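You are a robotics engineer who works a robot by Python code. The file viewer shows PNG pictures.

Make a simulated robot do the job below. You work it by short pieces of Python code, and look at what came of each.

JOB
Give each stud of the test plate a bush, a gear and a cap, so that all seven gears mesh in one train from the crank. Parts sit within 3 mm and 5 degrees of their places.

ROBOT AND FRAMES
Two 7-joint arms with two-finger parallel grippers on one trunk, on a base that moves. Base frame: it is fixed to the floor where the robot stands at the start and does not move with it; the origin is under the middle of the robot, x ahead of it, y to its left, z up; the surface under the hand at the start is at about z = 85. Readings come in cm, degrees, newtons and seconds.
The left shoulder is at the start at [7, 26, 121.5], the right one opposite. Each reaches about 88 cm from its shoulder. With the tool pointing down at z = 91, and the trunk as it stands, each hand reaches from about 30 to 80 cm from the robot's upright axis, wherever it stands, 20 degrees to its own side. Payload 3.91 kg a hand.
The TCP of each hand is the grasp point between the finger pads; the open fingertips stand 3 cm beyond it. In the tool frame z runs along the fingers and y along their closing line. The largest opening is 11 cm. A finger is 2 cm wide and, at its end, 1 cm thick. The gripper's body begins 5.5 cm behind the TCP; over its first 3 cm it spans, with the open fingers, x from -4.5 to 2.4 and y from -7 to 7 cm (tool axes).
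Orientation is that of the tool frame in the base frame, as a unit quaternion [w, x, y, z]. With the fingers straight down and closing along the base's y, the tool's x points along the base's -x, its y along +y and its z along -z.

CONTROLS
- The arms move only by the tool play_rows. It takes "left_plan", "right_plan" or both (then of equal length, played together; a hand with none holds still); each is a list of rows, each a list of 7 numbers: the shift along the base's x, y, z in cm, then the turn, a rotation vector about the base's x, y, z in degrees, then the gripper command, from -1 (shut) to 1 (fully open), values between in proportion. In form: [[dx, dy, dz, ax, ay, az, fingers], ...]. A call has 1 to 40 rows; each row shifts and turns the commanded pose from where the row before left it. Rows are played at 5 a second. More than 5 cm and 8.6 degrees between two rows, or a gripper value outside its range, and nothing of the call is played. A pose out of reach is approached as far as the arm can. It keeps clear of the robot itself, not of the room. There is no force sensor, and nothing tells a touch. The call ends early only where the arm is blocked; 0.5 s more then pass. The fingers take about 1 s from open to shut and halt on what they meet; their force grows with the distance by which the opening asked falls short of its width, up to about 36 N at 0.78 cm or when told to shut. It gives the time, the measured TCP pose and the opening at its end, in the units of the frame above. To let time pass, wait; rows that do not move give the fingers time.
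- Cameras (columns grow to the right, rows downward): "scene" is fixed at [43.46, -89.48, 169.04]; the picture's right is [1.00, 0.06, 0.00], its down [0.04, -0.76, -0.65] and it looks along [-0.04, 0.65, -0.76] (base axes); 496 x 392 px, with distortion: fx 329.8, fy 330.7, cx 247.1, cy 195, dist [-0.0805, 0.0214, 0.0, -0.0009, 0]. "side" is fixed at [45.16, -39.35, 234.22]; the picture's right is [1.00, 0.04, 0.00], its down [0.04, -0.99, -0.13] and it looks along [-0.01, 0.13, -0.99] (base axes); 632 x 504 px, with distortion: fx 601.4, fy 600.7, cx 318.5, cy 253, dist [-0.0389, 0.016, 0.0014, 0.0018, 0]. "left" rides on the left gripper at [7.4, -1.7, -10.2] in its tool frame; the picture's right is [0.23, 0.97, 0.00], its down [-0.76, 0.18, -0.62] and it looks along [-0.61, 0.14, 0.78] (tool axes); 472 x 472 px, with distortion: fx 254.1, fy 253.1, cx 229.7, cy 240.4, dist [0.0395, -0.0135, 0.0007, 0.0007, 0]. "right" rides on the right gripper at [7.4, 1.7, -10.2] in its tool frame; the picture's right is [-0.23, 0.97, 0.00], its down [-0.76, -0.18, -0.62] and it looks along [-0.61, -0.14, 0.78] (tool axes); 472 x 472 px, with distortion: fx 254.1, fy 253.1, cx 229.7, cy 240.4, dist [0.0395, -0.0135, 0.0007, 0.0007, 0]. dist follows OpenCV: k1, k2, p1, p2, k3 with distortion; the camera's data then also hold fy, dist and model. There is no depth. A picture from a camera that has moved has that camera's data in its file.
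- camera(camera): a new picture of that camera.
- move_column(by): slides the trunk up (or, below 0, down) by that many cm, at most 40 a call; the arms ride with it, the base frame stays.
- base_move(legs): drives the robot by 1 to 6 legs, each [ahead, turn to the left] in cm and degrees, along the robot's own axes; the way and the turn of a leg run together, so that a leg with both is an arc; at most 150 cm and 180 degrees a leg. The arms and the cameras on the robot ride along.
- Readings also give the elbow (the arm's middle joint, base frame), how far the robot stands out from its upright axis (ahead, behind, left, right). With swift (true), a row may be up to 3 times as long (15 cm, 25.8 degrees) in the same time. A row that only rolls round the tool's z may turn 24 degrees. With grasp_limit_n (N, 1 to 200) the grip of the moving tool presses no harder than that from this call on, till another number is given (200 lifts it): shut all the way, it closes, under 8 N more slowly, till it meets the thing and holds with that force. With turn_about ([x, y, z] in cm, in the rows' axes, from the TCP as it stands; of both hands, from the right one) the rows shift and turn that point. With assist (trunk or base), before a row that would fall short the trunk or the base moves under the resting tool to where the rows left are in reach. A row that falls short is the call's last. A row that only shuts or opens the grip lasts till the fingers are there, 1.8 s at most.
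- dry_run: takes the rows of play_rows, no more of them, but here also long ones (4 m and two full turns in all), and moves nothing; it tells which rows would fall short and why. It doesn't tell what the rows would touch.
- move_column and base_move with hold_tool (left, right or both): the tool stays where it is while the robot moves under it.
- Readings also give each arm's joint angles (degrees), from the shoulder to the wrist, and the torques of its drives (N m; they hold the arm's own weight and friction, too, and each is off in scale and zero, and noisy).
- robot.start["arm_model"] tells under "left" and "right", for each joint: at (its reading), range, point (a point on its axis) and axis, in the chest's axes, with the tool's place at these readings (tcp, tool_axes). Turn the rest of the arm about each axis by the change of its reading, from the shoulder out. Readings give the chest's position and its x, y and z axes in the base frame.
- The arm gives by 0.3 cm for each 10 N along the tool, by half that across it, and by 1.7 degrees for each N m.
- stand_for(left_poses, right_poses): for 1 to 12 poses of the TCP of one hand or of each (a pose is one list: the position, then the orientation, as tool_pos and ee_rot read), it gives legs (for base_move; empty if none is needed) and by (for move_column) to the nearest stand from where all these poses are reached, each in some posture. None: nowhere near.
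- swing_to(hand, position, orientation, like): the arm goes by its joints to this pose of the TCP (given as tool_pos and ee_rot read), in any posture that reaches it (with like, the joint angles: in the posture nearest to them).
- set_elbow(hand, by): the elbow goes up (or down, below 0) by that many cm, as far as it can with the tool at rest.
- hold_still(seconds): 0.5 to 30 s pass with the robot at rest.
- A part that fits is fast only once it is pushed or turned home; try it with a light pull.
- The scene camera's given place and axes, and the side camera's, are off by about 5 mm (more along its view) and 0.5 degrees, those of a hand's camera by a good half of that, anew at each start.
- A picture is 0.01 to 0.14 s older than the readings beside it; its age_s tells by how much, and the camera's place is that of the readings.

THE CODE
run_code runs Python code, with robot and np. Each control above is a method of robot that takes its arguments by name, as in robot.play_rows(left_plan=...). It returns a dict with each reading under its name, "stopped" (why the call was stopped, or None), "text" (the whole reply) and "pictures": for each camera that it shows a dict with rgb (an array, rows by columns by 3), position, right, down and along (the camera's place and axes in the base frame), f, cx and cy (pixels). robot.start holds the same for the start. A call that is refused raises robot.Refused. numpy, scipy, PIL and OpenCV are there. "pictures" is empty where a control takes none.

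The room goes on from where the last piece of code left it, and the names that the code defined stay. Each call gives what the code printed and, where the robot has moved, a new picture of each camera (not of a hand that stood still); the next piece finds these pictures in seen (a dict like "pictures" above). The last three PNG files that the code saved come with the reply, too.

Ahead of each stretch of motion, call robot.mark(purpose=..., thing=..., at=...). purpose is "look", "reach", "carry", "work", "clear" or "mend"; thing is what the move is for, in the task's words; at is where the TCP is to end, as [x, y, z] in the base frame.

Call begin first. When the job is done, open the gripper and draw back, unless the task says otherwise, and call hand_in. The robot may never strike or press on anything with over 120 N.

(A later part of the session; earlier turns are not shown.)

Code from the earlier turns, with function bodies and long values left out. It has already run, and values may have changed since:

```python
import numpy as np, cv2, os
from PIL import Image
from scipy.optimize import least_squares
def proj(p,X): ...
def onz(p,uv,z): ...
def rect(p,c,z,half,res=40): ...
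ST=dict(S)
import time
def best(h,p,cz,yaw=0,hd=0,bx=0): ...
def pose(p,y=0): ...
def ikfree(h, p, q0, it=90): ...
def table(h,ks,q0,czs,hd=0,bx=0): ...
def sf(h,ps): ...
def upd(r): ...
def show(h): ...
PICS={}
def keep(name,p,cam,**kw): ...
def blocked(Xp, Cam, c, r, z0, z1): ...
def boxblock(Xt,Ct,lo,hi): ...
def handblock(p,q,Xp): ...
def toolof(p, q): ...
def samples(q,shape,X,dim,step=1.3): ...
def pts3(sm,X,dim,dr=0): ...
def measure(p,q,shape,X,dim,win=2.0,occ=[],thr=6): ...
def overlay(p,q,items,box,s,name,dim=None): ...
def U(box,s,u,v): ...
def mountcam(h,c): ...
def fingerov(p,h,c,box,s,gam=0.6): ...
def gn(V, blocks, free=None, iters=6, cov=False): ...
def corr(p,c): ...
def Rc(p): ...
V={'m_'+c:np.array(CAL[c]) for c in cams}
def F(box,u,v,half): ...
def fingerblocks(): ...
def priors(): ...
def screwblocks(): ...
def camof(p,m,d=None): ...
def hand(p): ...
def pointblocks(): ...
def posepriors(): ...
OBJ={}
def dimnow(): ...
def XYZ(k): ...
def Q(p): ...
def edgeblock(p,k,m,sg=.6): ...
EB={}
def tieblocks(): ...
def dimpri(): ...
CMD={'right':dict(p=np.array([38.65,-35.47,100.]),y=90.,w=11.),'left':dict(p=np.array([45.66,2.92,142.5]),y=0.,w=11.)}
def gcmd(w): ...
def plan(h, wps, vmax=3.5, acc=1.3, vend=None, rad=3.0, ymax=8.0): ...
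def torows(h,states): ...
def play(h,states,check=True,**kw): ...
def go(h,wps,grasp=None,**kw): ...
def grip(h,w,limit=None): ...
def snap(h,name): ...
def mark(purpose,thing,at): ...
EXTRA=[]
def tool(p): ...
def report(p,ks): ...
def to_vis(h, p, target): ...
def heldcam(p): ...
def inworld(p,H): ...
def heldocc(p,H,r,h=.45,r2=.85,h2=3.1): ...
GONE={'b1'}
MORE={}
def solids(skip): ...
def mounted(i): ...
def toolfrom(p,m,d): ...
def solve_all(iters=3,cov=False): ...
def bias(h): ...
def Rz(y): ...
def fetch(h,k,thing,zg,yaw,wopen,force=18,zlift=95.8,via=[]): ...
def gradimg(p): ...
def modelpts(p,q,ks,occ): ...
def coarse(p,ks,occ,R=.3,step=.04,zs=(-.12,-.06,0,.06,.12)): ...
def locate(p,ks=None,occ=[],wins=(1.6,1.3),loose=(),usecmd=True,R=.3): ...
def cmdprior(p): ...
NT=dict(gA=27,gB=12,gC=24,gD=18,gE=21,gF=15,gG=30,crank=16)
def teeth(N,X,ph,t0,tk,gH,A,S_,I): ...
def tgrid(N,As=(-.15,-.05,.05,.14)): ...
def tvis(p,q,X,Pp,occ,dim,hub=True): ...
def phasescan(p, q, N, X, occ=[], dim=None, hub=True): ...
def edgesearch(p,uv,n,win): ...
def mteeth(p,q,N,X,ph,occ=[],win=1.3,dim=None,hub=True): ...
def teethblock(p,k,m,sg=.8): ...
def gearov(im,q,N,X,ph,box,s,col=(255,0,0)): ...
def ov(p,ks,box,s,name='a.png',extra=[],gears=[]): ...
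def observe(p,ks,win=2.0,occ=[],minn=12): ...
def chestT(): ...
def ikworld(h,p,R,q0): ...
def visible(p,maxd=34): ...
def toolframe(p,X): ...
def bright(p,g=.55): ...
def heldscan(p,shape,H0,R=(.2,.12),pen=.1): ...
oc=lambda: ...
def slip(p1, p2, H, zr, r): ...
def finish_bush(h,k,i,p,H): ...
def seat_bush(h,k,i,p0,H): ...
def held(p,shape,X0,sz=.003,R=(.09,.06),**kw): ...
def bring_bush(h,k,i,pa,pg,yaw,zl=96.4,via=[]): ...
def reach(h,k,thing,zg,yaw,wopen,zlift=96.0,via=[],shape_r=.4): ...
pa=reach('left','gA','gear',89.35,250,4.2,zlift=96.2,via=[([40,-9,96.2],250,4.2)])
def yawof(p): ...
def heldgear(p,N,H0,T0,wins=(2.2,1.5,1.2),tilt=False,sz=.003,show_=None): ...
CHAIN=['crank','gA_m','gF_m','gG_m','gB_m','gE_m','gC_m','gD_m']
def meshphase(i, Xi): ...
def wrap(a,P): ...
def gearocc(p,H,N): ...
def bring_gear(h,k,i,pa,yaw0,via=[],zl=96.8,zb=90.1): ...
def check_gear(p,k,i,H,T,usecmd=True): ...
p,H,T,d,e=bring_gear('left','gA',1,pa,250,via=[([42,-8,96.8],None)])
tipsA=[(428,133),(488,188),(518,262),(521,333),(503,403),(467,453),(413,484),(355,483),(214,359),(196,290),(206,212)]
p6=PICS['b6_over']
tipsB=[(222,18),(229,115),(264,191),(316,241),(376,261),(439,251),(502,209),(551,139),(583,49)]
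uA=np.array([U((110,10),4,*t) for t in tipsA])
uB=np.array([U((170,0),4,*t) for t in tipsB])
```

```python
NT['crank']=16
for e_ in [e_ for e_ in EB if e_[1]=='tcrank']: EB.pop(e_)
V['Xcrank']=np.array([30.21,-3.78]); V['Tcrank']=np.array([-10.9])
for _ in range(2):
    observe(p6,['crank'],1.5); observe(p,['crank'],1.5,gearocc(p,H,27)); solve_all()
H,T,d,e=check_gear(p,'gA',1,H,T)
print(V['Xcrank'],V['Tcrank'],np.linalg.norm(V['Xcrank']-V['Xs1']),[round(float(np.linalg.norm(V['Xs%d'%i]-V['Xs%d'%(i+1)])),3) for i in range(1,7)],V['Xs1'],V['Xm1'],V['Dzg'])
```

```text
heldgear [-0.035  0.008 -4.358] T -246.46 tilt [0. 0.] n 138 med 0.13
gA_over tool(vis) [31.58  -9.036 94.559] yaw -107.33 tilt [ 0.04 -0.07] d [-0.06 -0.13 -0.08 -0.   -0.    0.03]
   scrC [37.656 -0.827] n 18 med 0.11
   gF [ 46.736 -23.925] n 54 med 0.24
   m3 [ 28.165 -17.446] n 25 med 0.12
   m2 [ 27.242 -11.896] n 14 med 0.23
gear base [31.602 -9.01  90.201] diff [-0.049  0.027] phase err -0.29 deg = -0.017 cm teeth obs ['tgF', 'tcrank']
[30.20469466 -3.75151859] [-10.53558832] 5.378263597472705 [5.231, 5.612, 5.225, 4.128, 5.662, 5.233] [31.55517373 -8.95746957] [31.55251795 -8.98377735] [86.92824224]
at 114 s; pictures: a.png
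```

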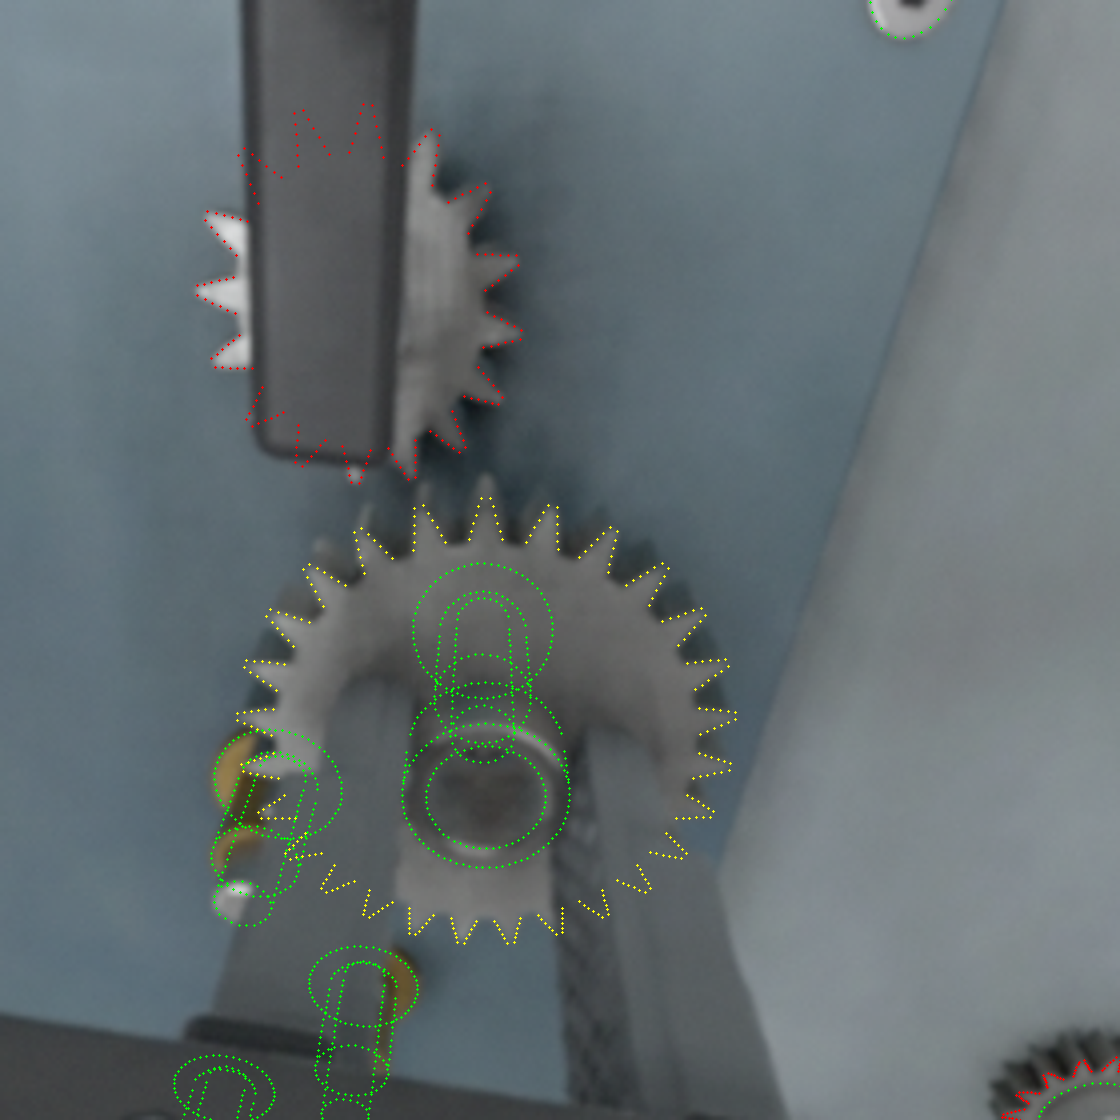

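```python
def enter_gear(h,k,i,p0,H,T,d,e):
    w=inworld(p0,H); c=CMD[h]['p']; y=CMD[h]['y']; tot=w[2]-88.7; z0=tool(p0)[1][2]
    dd=d*.85-((Rz(y+e)-Rz(y))@H)[:2]
    play(h,np.array([np.r_[c[:2]+dd,c[2]-tot*f,y+e,0] for f in(.1,.25,.42,.6,.8,1)]))
    p=snap(h,k+'_in'); H2,T2,d,e=check_gear(p,k,i,H,T,usecmd=False); lag=tool(p)[1][2]-(z0-tot)
    print('  in: lag %.2f'%lag,'shift',np.round(H2-H,3))
    if lag>.3 or np.linalg.norm(H2-H)>.08: raise RuntimeError('not entered?')
    return p,H2,T2,d,e
def seat_gear(h,k,i,p0,H,T,d,e,wopen=3.4):
    w=inworld(p0,H); c=CMD[h]['p']; y=CMD[h]['y']; tot=w[2]-V['Dzg'][0]+.0; z0=tool(p0)[1][2]
    play(h,np.array([np.r_[c[:2]+d*.5,c[2]-tot*f,y+e,0] for f in(.12,.28,.46,.66,.85,1)]))
    p=snap(h,k+'_home'); H2,T2,d,e=check_gear(p,k,i,H,T,usecmd=False); lag=tool(p)[1][2]-(z0-tot)
    print('  home: lag %.2f'%lag,'shift',np.round(H2-H,3))
    if lag>.3 or np.linalg.norm(H2-H)>.1: raise RuntimeError('not seated?')
    mark('clear','gear',CMD[h]['p']+[0,0,5]); grip(h,wopen)
    km=k+'_m'; OBJ[km]=('hub','zg'); V['X'+km]=inworld(p,H2)[:2]; V['T'+km]=np.array([T2+yawof(p)]); GONE.add('m%d'%i)
    EXTRA.append(((lambda a,b:(a-b)/.05),['X'+km,'Xs%d'%i],0)); X=XYZ(km)
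    MORE[km]=[(X,NT[k]*.125-.25,X[2],X[2]+1.1)]; MORE['s%d'%i]=[]; MORE['bt%d'%i]=[(X,.8,X[2],89.55)] if False else []
    p=snap(h,k+'_rel'); g=locate(p); solve_all(); report(p,g); ph,P=meshphase(i,V['X'+km]); print('  mesh err cm %.3f'%(np.radians(wrap(ph-V['T'+km][0],P))*NT[k]*.125))
    ov(bright(p,.7),g+[CHAIN[i-1]],(110,10,390,290),4,'b.png')
    return p
p,H,T,d,e=enter_gear('left','gA',1,p,H,T,d,e)
```

```text
left t 115.1 pos [31.52, -9.22, 92.91] yaw -107.66 tilt [ 0.16 -0.02] w 2.26 q [70.0, 14.0, -121.1, 119.3, -67.1, -34.2, 126.3] chest [-0.04, -0.12, 141.91] stop None
   cmd [ 31.57  -9.11  92.91 252.24   0.  ] err [-0.05 -0.11 -0.  ] rows 6
  heldgear [-0.035  0.011 -4.358] T -246.45 tilt [0. 0.] n 135 med 0.15
gA_in tool(vis) [31.477 -9.001 92.981] yaw -107.83 tilt [ 0.1  -0.04] d [-0.02 -0.16 -0.11  0.07  0.02 -0.01]
   scrC [37.651 -0.839] n 18 med 0.13
   gF [ 46.732 -23.933] n 16 med 0.08
   m2 [ 27.243 -11.908] n 17 med 0.07
gear base [31.506 -8.975 88.623] diff [ 0.047 -0.019] phase err 0.17 deg = 0.010 cm teeth obs ['tgF', 'tcrank']
  in: lag -0.08 shift [ 0.     0.003 -0.   ]
at 115 s; pictures: scene, left, side, a.png
```

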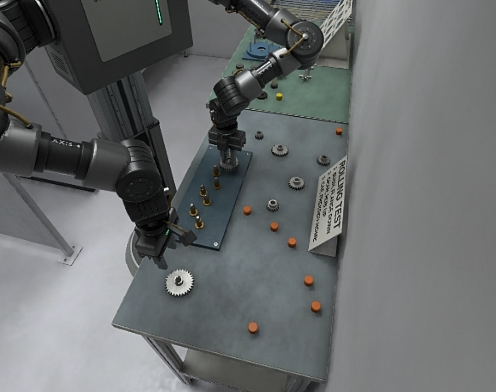

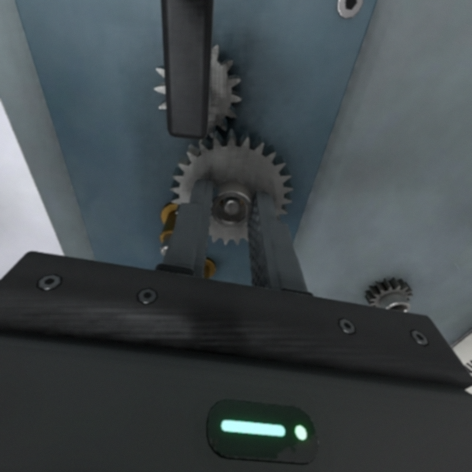

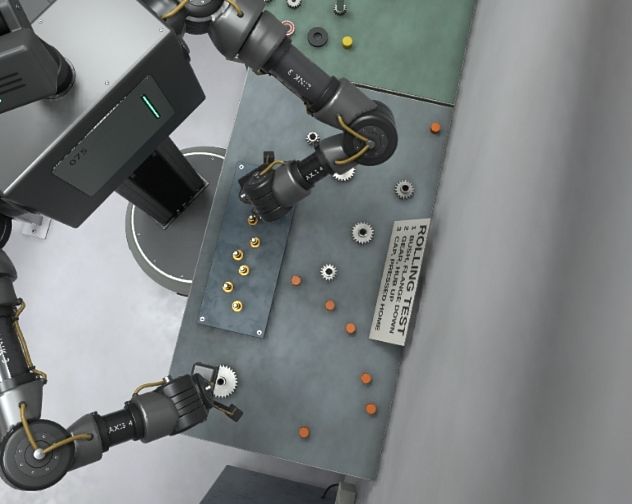

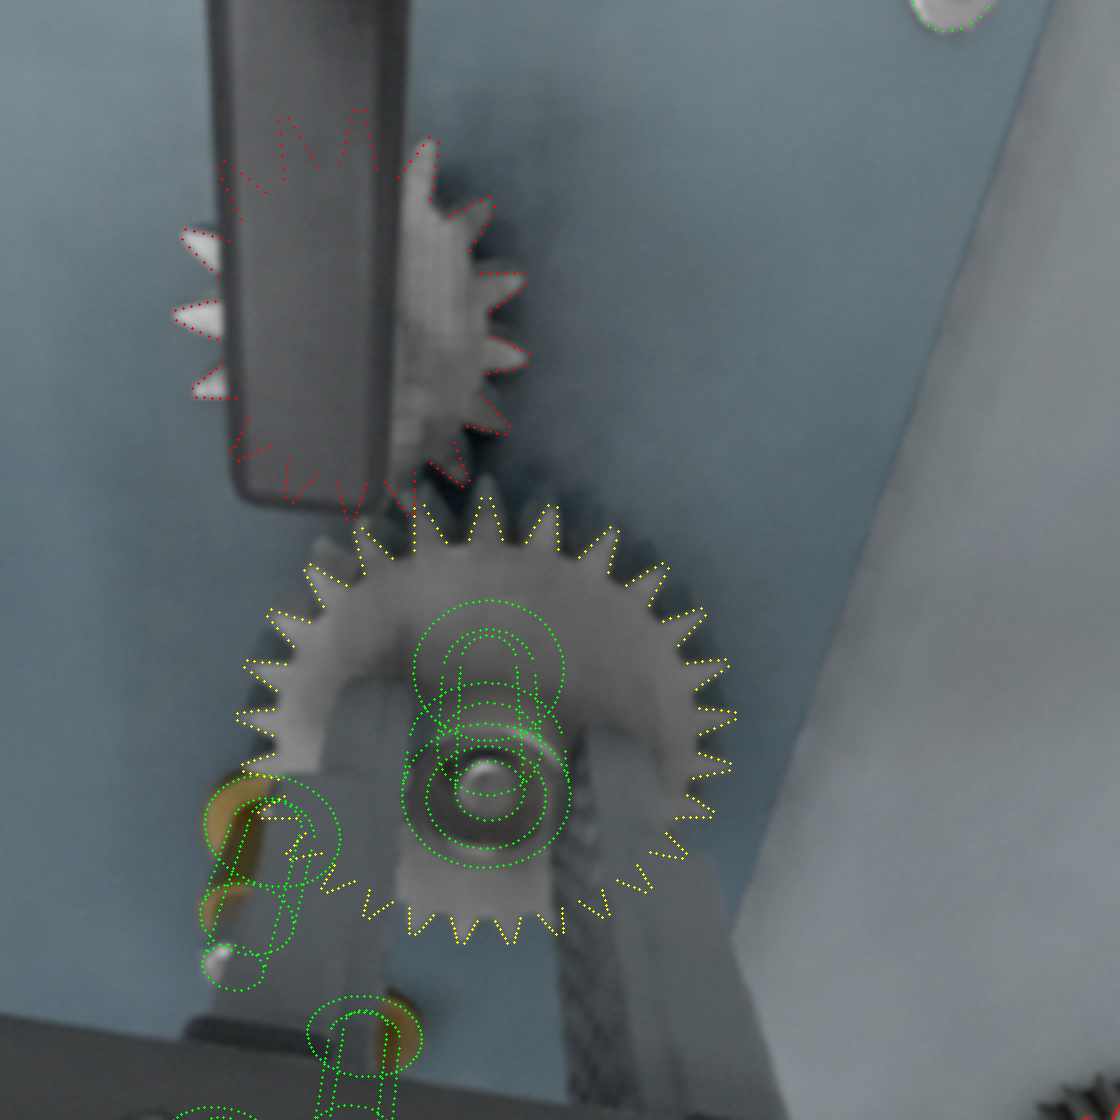

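```python
p=seat_gear('left','gA',1,p,H,T,d,e)
```

```text
left t 116.5 pos [31.55, -8.97, 91.37] yaw -107.66 tilt [0. 0.] w 2.26 q [68.1, 14.4, -121.4, 116.5, -65.3, -35.1, 123.0] chest [-0.05, -0.12, 141.92] stop None
   cmd [ 31.6   -9.12  91.22 252.41   0.  ] err [-0.05  0.15  0.15] rows 6
  heldgear [-0.038  0.012 -4.358] T -246.49 tilt [0. 0.] n 131 med 0.15
gA_home tool(vis) [31.478 -8.972 91.411] yaw -107.78 tilt [-0.05 -0.07] d [ 0.06 -0.09 -0.01 -0.    0.08  0.07]
   scrC [37.638 -0.842] n 17 med 0.07
   s1 [31.558 -8.972] n 46 med 0.34
   m1 [31.548 -8.999] n 34 med 0.16
   m2 [ 27.239 -11.912] n 18 med 0.09
gear base [31.496 -8.945 87.053] diff [ 0.051 -0.054] phase err 0.22 deg = 0.013 cm teeth obs ['tgF', 'tcrank']
  home: lag 0.12 shift [-0.003  0.001 -0.   ]
left t 117.3 pos [31.53, -8.98, 91.33] yaw -107.66 tilt [0. 0.] w 3.37 q [68.0, 14.5, -121.3, 116.4, -65.3, -35.1, 122.8] chest [-0.09, -0.11, 141.92] stop None
   cmd [ 31.6   -9.12  91.22 252.41   3.4 ] err [-0.07  0.14  0.11] rows 1
gA_rel tool(vis) [31.457 -8.996 91.346] yaw -107.79 tilt [-0.08  0.02] d [ 0.05 -0.06  0.03  0.08  0.05  0.07]
   scrC [37.624 -0.85 ] n 17 med 0.10
   s1 [31.559 -8.974] n 45 med 0.31
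   gA_m [31.496 -8.966] n 120 med 0.21
  mesh err cm -0.023
at 117 s; pictures: scene, left, side, a.png, b.png
```

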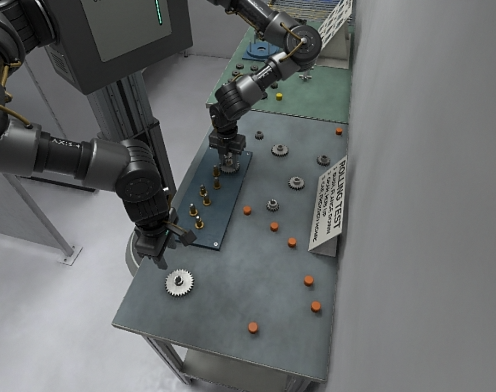

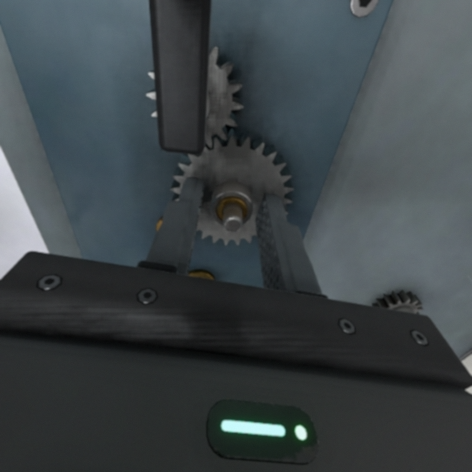

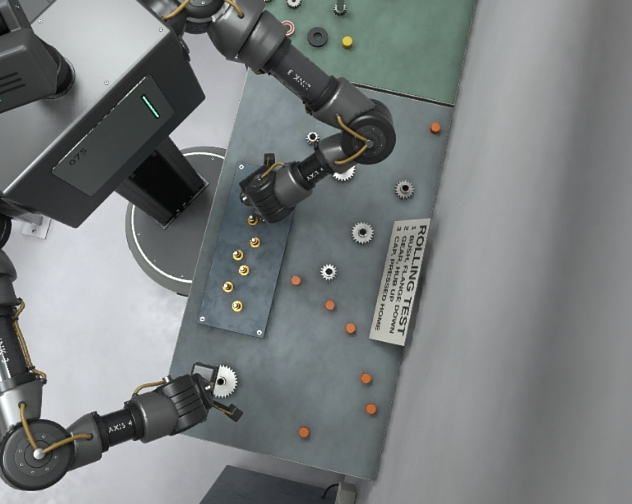

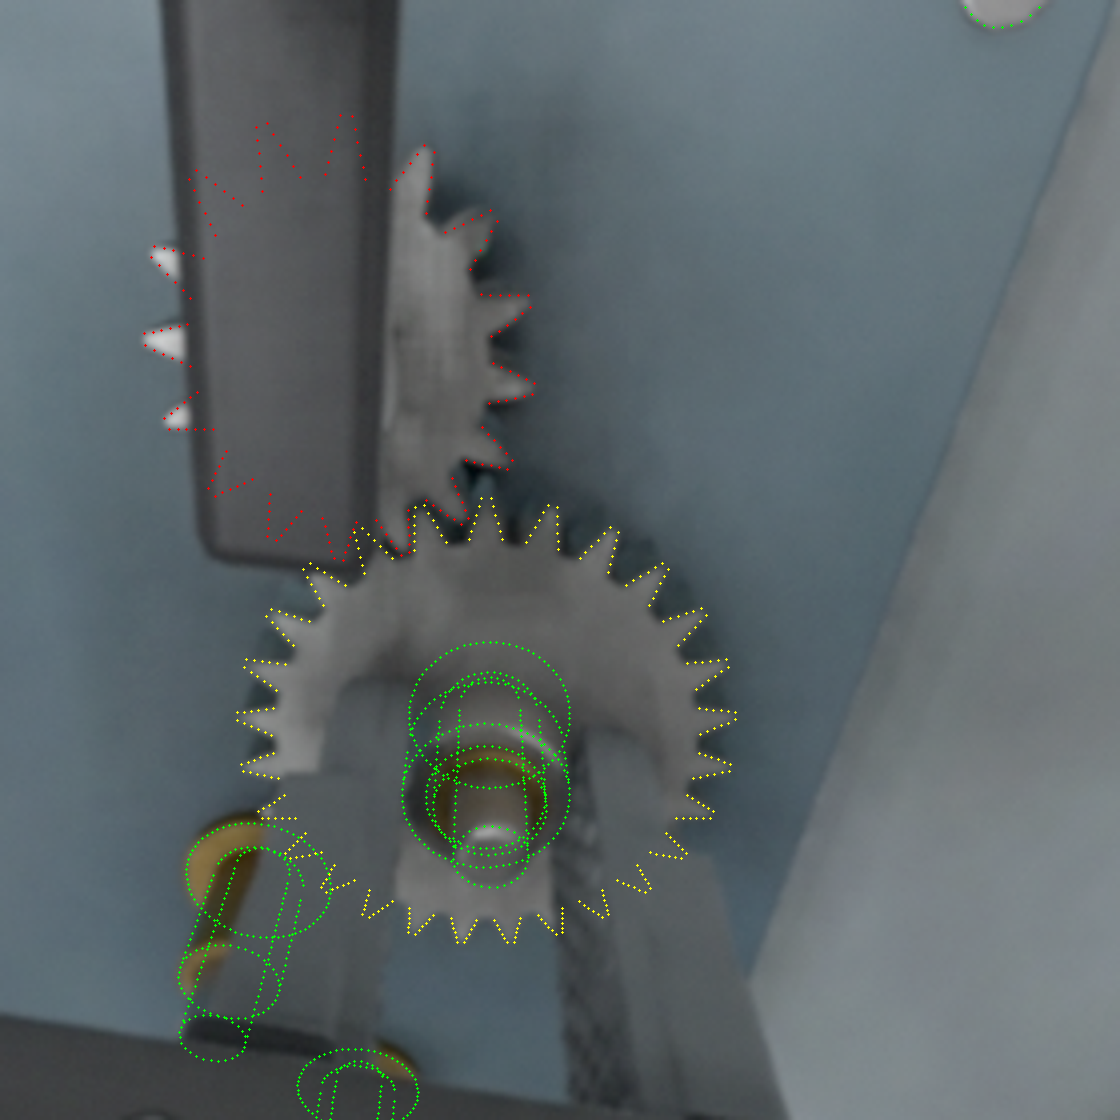

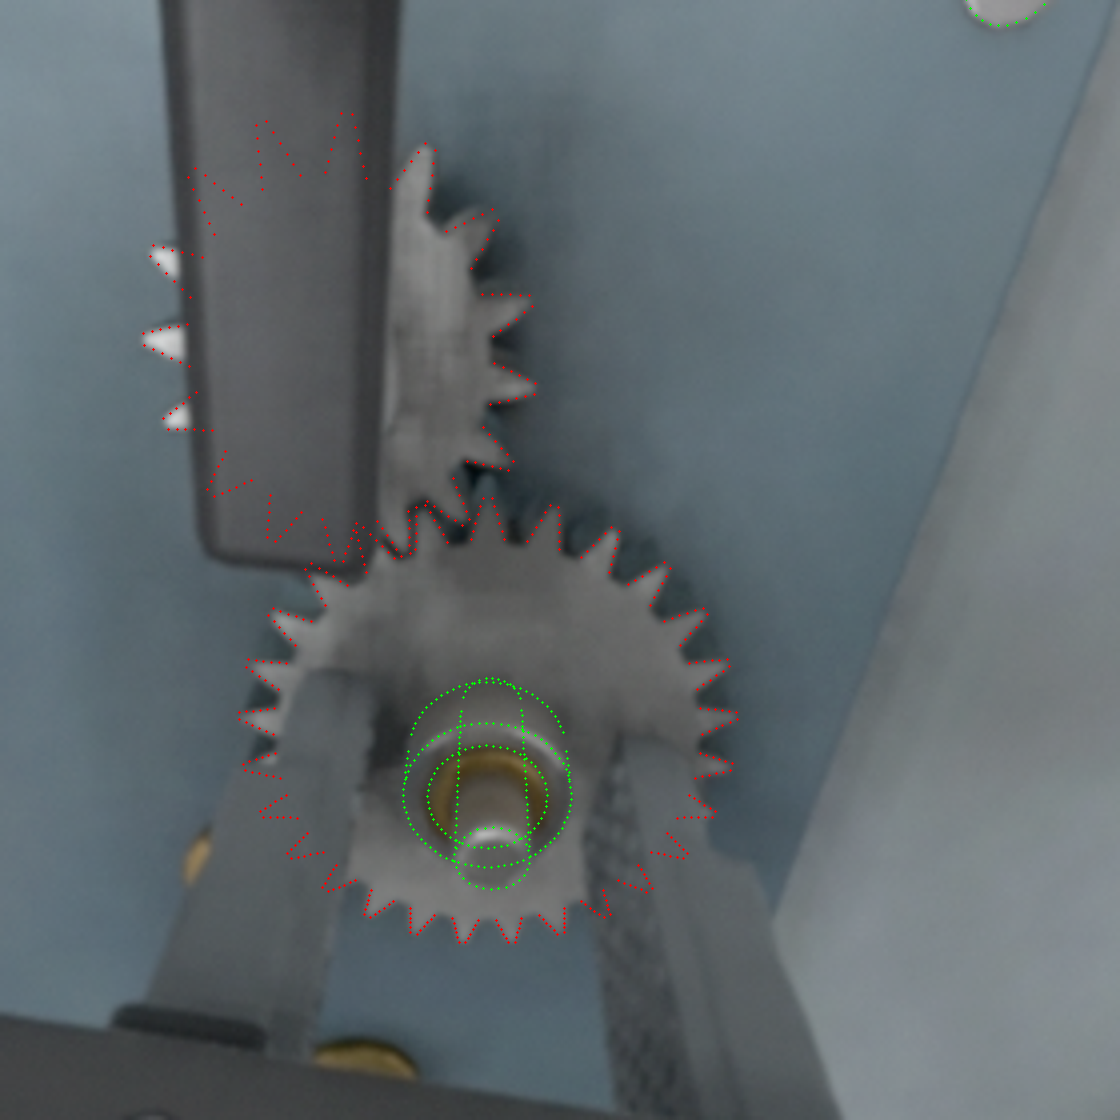

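```python
t=time.time()
pa=reach('left','gF','gear',89.35,250,4.2,zlift=95.8)
os.rename('a.png','c.png')
assert np.linalg.norm(toolframe(pa,XYZ('gF'))[:2])<.35
p,H,T,d,e=bring_gear('left','gF',2,pa,250,zl=96.5)
print(time.time()-t)
```

```text
left t 120.1 pos [46.75, -24.1, 89.22] yaw -109.79 tilt [0.03 0.16] w 4.16 q [72.7, 9.0, -117.9, 71.9, -56.1, -7.5, 85.6] chest [-0.05, -0.13, 141.93] stop None
   cmd [ 46.82 -24.04  89.28 250.     4.2 ] err [-0.07 -0.06 -0.06] rows 12
gF_at tool(vis) [ 46.724 -23.866  89.363] yaw -109.79 tilt [0.16 0.12] d [ 0.05 -0.08 -0.1   0.03 -0.01 -0.04]
   c1 [ 38.725 -26.418] n 27 med 0.12
   gF [ 46.72  -23.947] n 119 med 0.17
   part in tool [ 0.09   0.016 -4.4  ]
left t 121.3 pos [46.75, -23.97, 89.32] yaw -109.95 tilt [-0.04  0.25] w 2.25 q [72.7, 9.0, -117.8, 72.0, -56.2, -7.4, 85.6] chest [-0.07, -0.12, 141.93] stop None
   cmd [ 46.82 -24.04  89.28 250.     0.  ] err [-0.07  0.07  0.04] rows 1
  heldgear [ 0.1    0.017 -4.4  ] T -261.85 tilt [-0.  0.] n 32 med 0.21
left t 124.2 pos [27.19, -11.94, 94.38] yaw -107.41 tilt [ 0.16 -0.02] w 2.24 q [72.7, 3.3, -122.6, 119.3, -68.5, -31.3, 138.1] chest [-0.09, -0.13, 141.88] stop None
   cmd [ 27.35 -11.92  94.43 252.52   0.  ] err [-0.16 -0.02 -0.05] rows 12
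  heldgear [ 0.099 -0.011 -4.4  ] T -262.99 tilt [-0. -0.] n 22 med 0.18
gF_over tool(vis) [ 27.135 -11.843  94.413] yaw -107.42 tilt [ 0.26 -0.12] d [ 0.08 -0.12 -0.03 -0.08  0.09 -0.04]
   s3 [ 28.15  -17.472] n 12 med 0.21
   c1 [ 38.721 -26.42 ] n 20 med 0.13
   s1 [31.564 -8.988] n 38 med 0.31
   m3 [ 28.157 -17.47 ] n 36 med 0.12
   m2 [ 27.233 -11.924] n 17 med 0.13
   m4 [ 24.123 -20.744] n 28 med 0.16
   gA_m [31.498 -8.996] n 110 med 0.29
gear base [ 27.114 -11.943  90.013] diff [0.119 0.019] phase err 0.39 deg = 0.013 cm teeth obs ['tcrank', 'tgA_m']
19.08080554008484
at 124 s; pictures: scene, left, side, c.png, a.png
```

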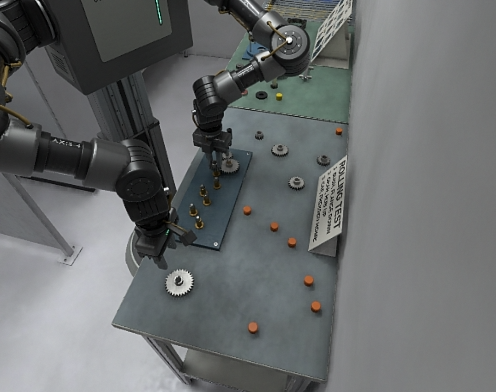

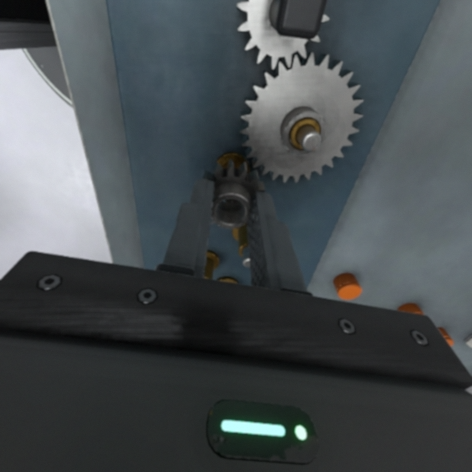

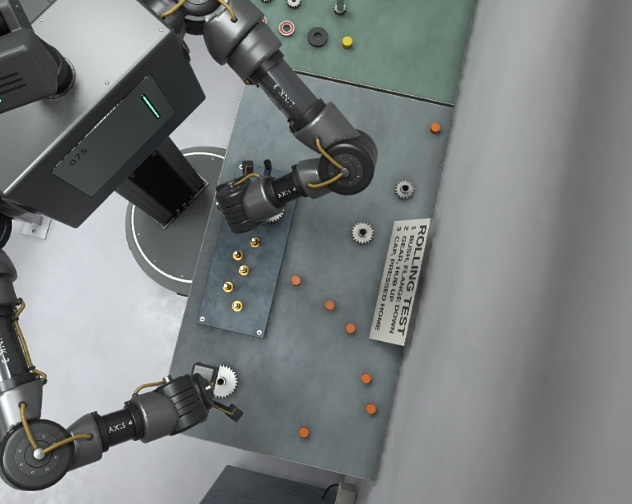

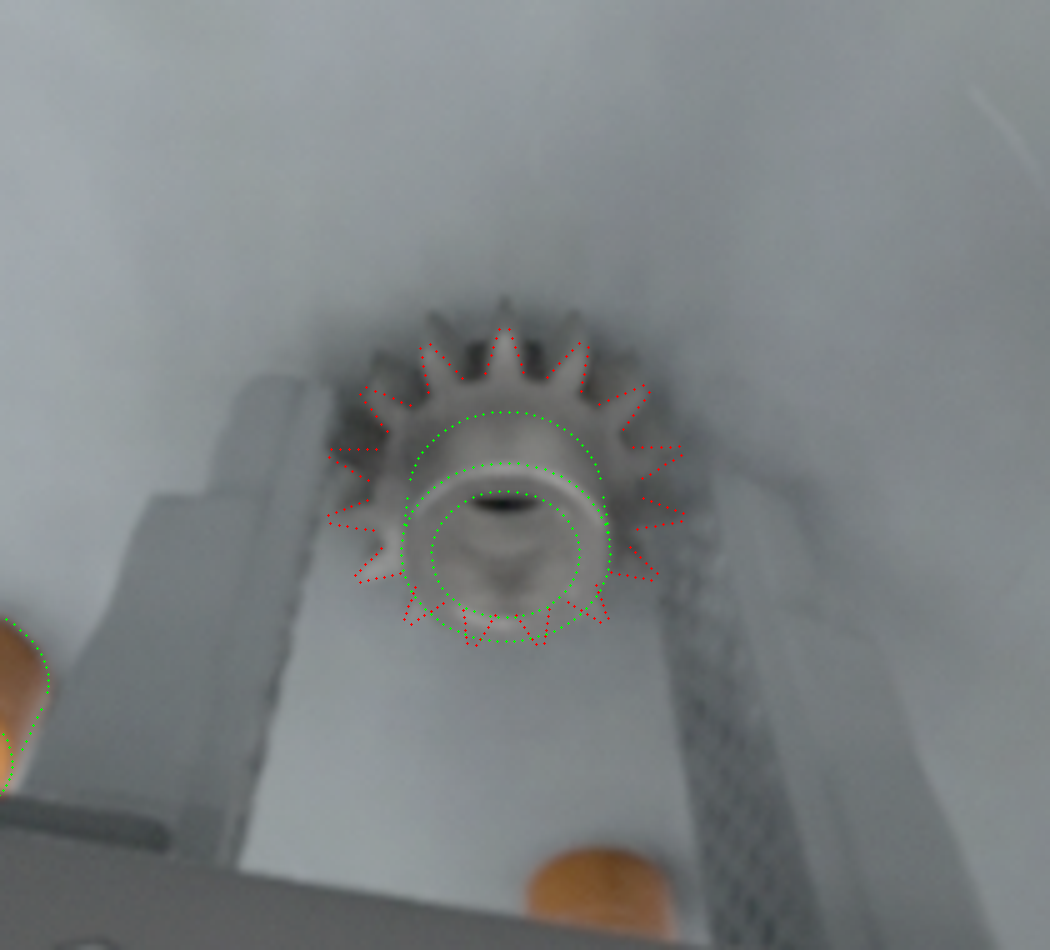

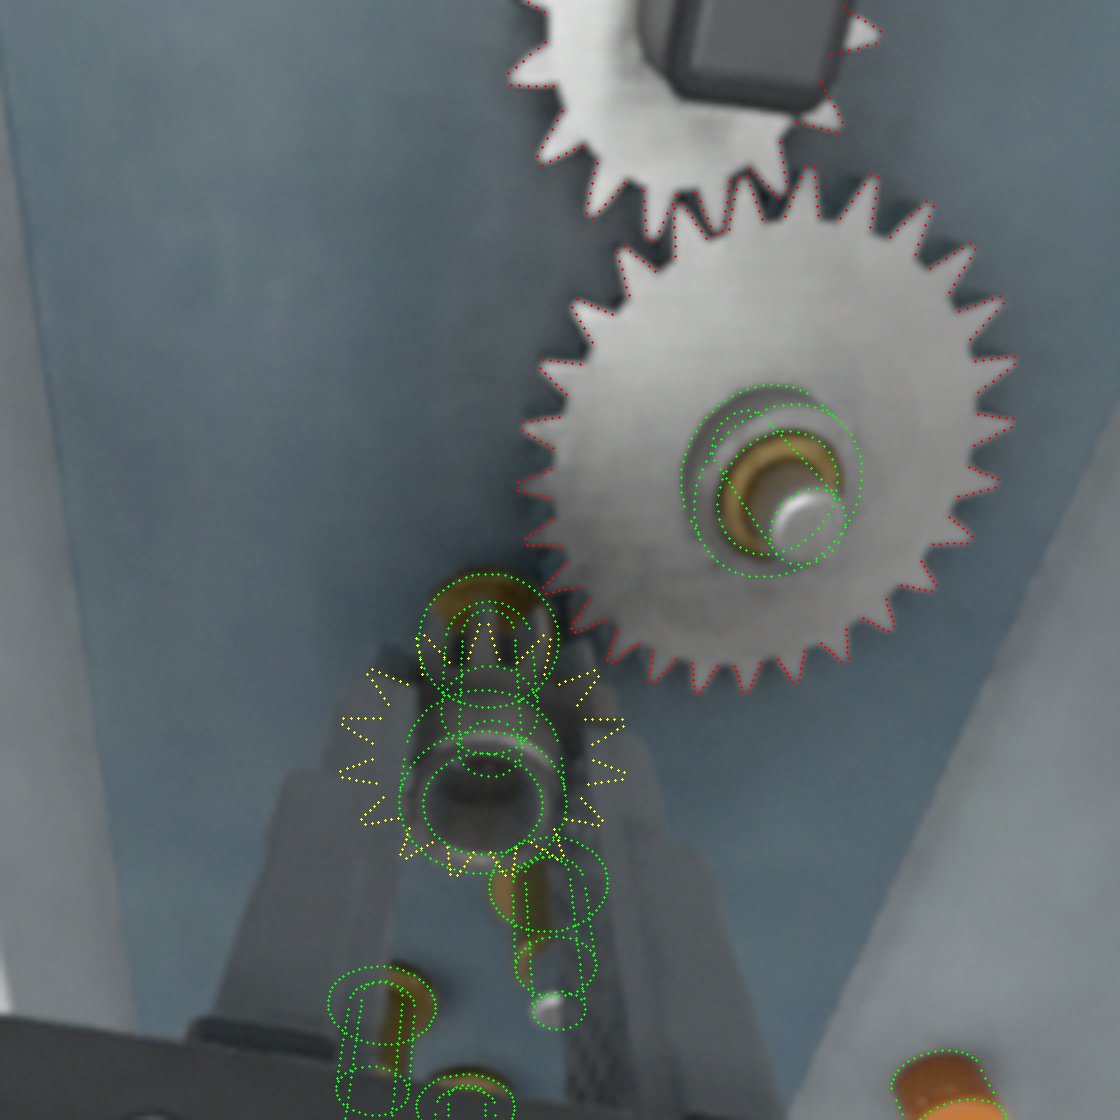

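```python
import inspect
PADY={'left':.012,'right':-.015}
def heldgear(p,N,H0,T0,wins=(2.0,1.5,1.2),tilt=False,sz=.003):
    q=heldcam(p); dim=dimnow(); H0=np.array(H0,float); H0[1]=PADY[p['cam']]; W={'X':H0.copy(),'T':np.array([T0]),'t':np.zeros(2),'dw':np.zeros(1)}; pb=bright(p,.6)
    def tl(L,X,t): return X+L+np.c_[np.radians(t[0])*L[:,2],np.radians(t[1])*L[:,2],-np.radians(t[0])*L[:,0]-np.radians(t[1])*L[:,1]]
    for win in wins:
        m=mteeth(pb,q,N,W['X'],W['T'][0],win=win); mh=measure(pb,q,'hub',W['X'],dim,win=min(win,1.4))
        B=[((lambda X:(X-H0)/[.06,.01,sz]),['X'],0),((lambda t:t/(5 if tilt else .01)),['t'],0),((lambda d:d/.03),['dw'],0),((lambda T:(T-T0)/3),['T'],0)]
        def f1(X,T,t,dw): return ((proj(q,tl(teeth(N,np.zeros(3),T[0],dim['t0']+dw[0],dim['tk'],dim['gH'],m['A'],m['S'],m['I']),X,t))-m['uv'])*m['n']).sum(1)*m['w']/.6
        if m: B.append((f1,['X','T','t','dw'],.8))
        if mh:
            L=pts3(mh['sm'],np.zeros(3),dim); B.append(((lambda X,t:((proj(q,tl(L,X,t))-mh['uv'])*mh['n']).sum(1)*mh['w']/.9),['X','t'],.8))
        gn(W,B)
    print('  heldgear',np.round(W['X'],3),'T %.2f'%W['T'][0],'tilt',np.round(W['t'],1),*(('n',len(m['uv']),'med %.2f'%np.median(np.abs(f1(W['X'],W['T'],W['t'],W['dw']))*.6)) if m else ('no teeth',)))
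    return W['X'],W['T'][0]
H,T,d,e=check_gear(p,'gF',2,H,-262.0)
p,H,T,d,e=enter_gear('left','gF',2,p,H,T,d,e)
assert abs(np.radians(e)*15*.125)<.08
p=seat_gear('left','gF',2,p,H,T,d,e)
```

```text
heldgear [ 0.1    0.007 -4.4  ] T -262.54 tilt [ 0. -0.] n 23 med 0.19
gF_over tool(vis) [ 27.136 -11.843  94.412] yaw -107.42 tilt [ 0.25 -0.11] d [ 0.08 -0.12 -0.03 -0.08  0.09 -0.05]
   s3 [ 28.151 -17.472] n 12 med 0.22
   c1 [ 38.721 -26.42 ] n 20 med 0.12
   s1 [31.564 -8.988] n 38 med 0.31
   m3 [ 28.157 -17.47 ] n 36 med 0.12
   m2 [ 27.233 -11.924] n 17 med 0.13
   m4 [ 24.123 -20.744] n 28 med 0.16
   gA_m [31.498 -8.996] n 111 med 0.29
gear base [ 27.132 -11.95   90.012] diff [0.101 0.026] phase err -0.06 deg = -0.002 cm teeth obs ['tcrank', 'tgA_m']
left t 125.8 pos [27.31, -11.96, 93.18] yaw -107.41 tilt [ 0.16 -0.02] w 2.24 q [71.2, 3.8, -123.1, 117.1, -67.3, -32.1, 135.3] chest [-0.06, -0.12, 141.87] stop None
   cmd [ 27.43 -11.9   93.11 252.45   0.  ] err [-0.12 -0.06  0.07] rows 6
  heldgear [ 0.107  0.008 -4.401] T -262.13 tilt [-0. -0.] n 27 med 0.26
gF_in tool(vis) [ 27.271 -11.866  93.113] yaw -107.43 tilt [ 0.19 -0.1 ] d [-0.03 -0.01 -0.08 -0.02  0.01 -0.12]
   s1 [31.567 -8.995] n 39 med 0.37
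   m3 [ 28.157 -17.472] n 60 med 0.16
   gA_m [31.498 -8.999] n 115 med 0.25
gear base [ 27.262 -11.977  88.713] diff [-0.027  0.051] phase err -0.49 deg = -0.016 cm teeth obs ['tcrank', 'tgA_m']
  in: lag 0.01 shift [ 0.006  0.001 -0.   ]
left t 127.3 pos [27.37, -12.07, 91.44] yaw -107.82 tilt [ 0.16 -0.03] w 2.24 q [69.2, 4.3, -123.8, 114.2, -65.6, -33.2, 131.4] chest [-0.08, -0.12, 141.88] stop None
   cmd [ 27.42 -11.87  91.36 251.96   0.  ] err [-0.05 -0.2   0.08] rows 6
  heldgear [ 0.103  0.01  -4.401] T -262.02 tilt [-0. -0.] n 31 med 0.25
gF_home tool(vis) [ 27.264 -11.832  91.42 ] yaw -108.20 tilt [ 0.16 -0.02] d [ 0.   -0.17  0.02  0.01 -0.09  0.14]
   s2 [ 27.236 -11.941] n 34 med 0.23
   s1 [31.567 -8.999] n 43 med 0.43
   m3 [ 28.155 -17.476] n 48 med 0.16
   m2 [ 27.231 -11.933] n 36 med 0.23
   gA_m [31.5   -9.002] n 128 med 0.23
gear base [ 27.254 -11.935  87.02 ] diff [-0.023  0.001] phase err -0.03 deg = -0.001 cm teeth obs ['tcrank', 'tgA_m']
  home: lag 0.06 shift [-0.004  0.002 -0.   ]
left t 127.9 pos [27.42, -11.84, 91.26] yaw -107.82 tilt [0. 0.] w 3.43 q [69.0, 4.4, -123.8, 114.1, -65.5, -33.3, 131.2] chest [-0.07, -0.12, 141.87] stop None
   cmd [ 27.42 -11.87  91.36 251.96   3.4 ] err [ 0.    0.03 -0.1 ] rows 1
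gF_rel tool(vis) [ 27.265 -11.772  91.338] yaw -108.10 tilt [ 0.19 -0.03] d [-0.02 -0.09 -0.02 -0.02 -0.06  0.13]
   s2 [ 27.235 -11.945] n 52 med 0.30
   s1 [31.57  -9.004] n 47 med 0.45
   m3 [ 28.155 -17.478] n 61 med 0.18
   gA_m [31.503 -9.005] n 134 med 0.20
   gF_m [ 27.247 -11.96 ] n 121 med 0.10
  mesh err cm 0.028
at 128 s; pictures: scene, left, side, a.png, b.png
```

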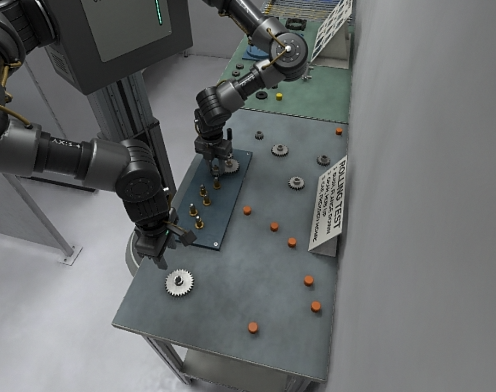

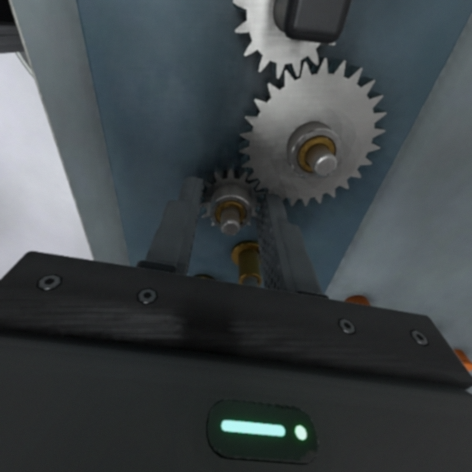

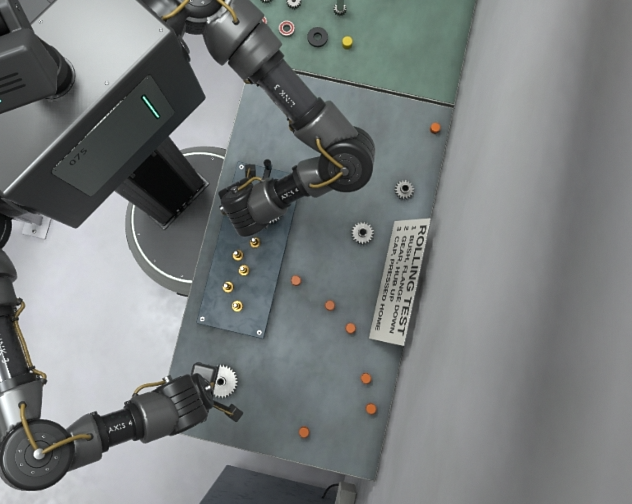

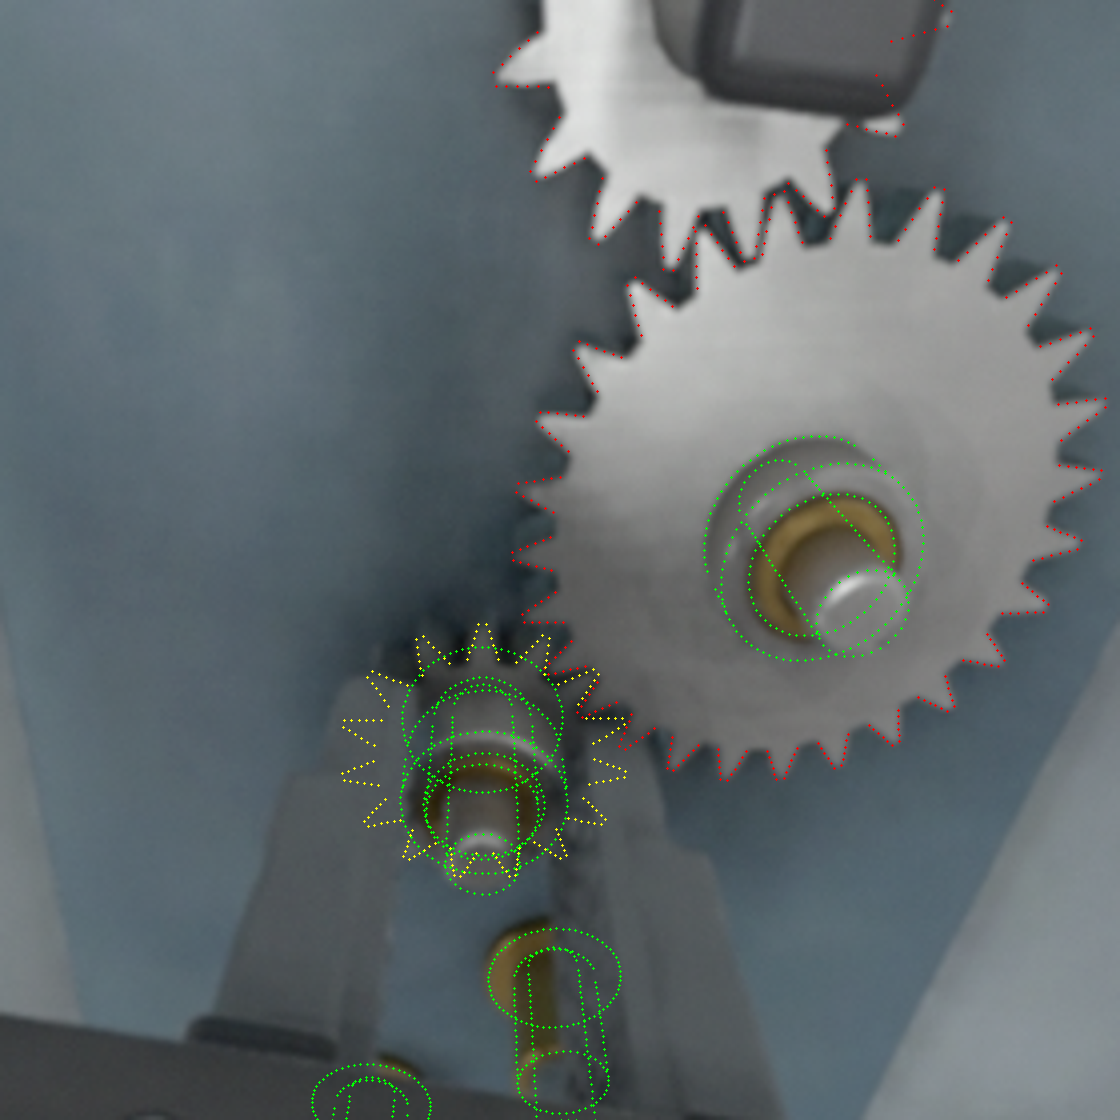

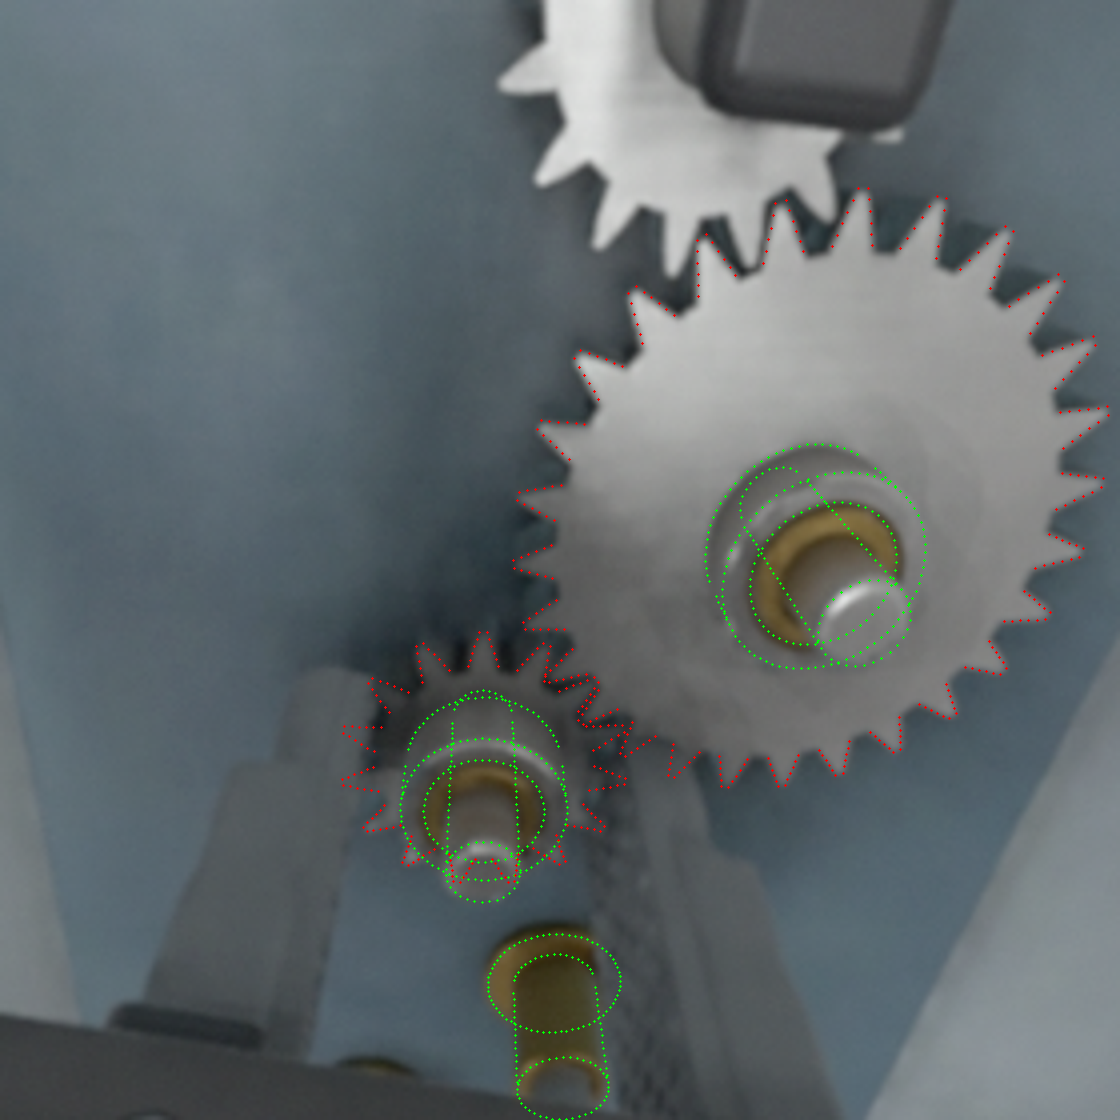

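```python
def play2(sl,sr,**kw):
    n=max(len(sl),len(sr)); sl=np.vstack([sl]+[sl[-1:]]*(n-len(sl))); sr=np.vstack([sr[:1]*0+np.r_[CMD['right']['p'],CMD['right']['y'],CMD['right']['w']]]*(n-len(sr))+[sr])
    rl,rr=torows('left',sl),torows('right',sr); t=robot.dry_run(left_plan=rl,right_plan=rr)['text']
    if 'fall short' in t: raise RuntimeError(t)
    r=upd(robot.play_rows(left_plan=rl,right_plan=rr,**kw))
    for h,s in(('left',sl[-1]),('right',sr[-1])):
        CMD[h]=dict(p=s[:3].copy(),y=float(s[3]),w=float(s[4])); show(h); print('   cmd',np.round(s,2),'err',np.round(np.array(ST[h+'_tool_pos'])-s[:3],2))
    if r['stopped']: raise RuntimeError(r['stopped'])
c=CMD['left']['p']; xl=V['XgB']-bias('left')[:2]; zl_=89.35-bias('left')[2]
sl=plan('left',[([c[0],c[1],96.2],None,None),([40.5,-7,96.2],250,4.2),([*xl,95.6],250,4.2),([*xl,zl_],250,4.2)],rad=[1.2,5,2.5],vend=.4)
xr=V['XgG']-bias('right')[:2]; zr=89.45-bias('right')[2]
sr=plan('right',[([*xr,95],185,4.3),([*xr,zr],185,4.3)],vmax=2.5,vend=.4)
mark('reach','gear',[*xr,zr])
play2(sl,sr)
def at_part(h,k,name='a.png'):
    pa=snap(h,k+'_at'); g=locate(pa,loose=(k,)); solve_all(); g=locate(pa,R=0); solve_all(); report(pa,g); print('   part in tool',np.round(toolframe(pa,XYZ(k)),3))
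    ov(bright(pa),g,(130,100,340,290),4,name); return pa
paB=at_part('left','gB','b.png'); pa=at_part('right','gG','a.png')
```

```text
left t 131.2 pos [41.29, 9.92, 89.15] yaw -110.36 tilt [0. 0.] w 4.13 q [61.4, 54.9, -124.0, 122.4, -43.2, -42.1, 74.3] chest [0.1, 0.02, 141.66] stop None
   cmd [ 41.32  10.06  89.29 250.     4.2 ] err [-0.03 -0.14 -0.14]
right t 131.2 pos [21.66, -51.73, 89.33] yaw -175.07 tilt [-0.11 -0.  ] w 4.35 q [76.1, 25.8, -123.7, 82.6, -49.4, -7.6, -77.4] chest [0.1, 0.02, 141.66] stop None
   cmd [ 21.76 -51.8   89.27 185.     4.3 ] err [-0.1   0.07  0.06]
gB_at tool(vis) [41.197 10.015 89.273] yaw -110.21 tilt [ 0.1  -0.04] d [ 0.03 -0.03 -0.06  0.02  0.07  0.04]
   gB [41.217 10.156] n 156 med 0.20
   gC [49.169  2.51 ] n 88 med 0.21
   part in tool [-0.14  -0.038 -4.309]
gG_at tool(vis) [ 21.759 -51.643  89.499] yaw -175.05 tilt [-0.27  0.02] d [-0.07 -0.09 -0.08 -0.04 -0.04  0.02]
   scrA [ 16.299 -36.879] n 22 med 0.13
   gG [ 21.819 -51.677] n 181 med 0.19
   part in tool [-0.078  0.043 -4.534]
at 131 s; pictures: scene, right, left, side, b.png, a.png
```

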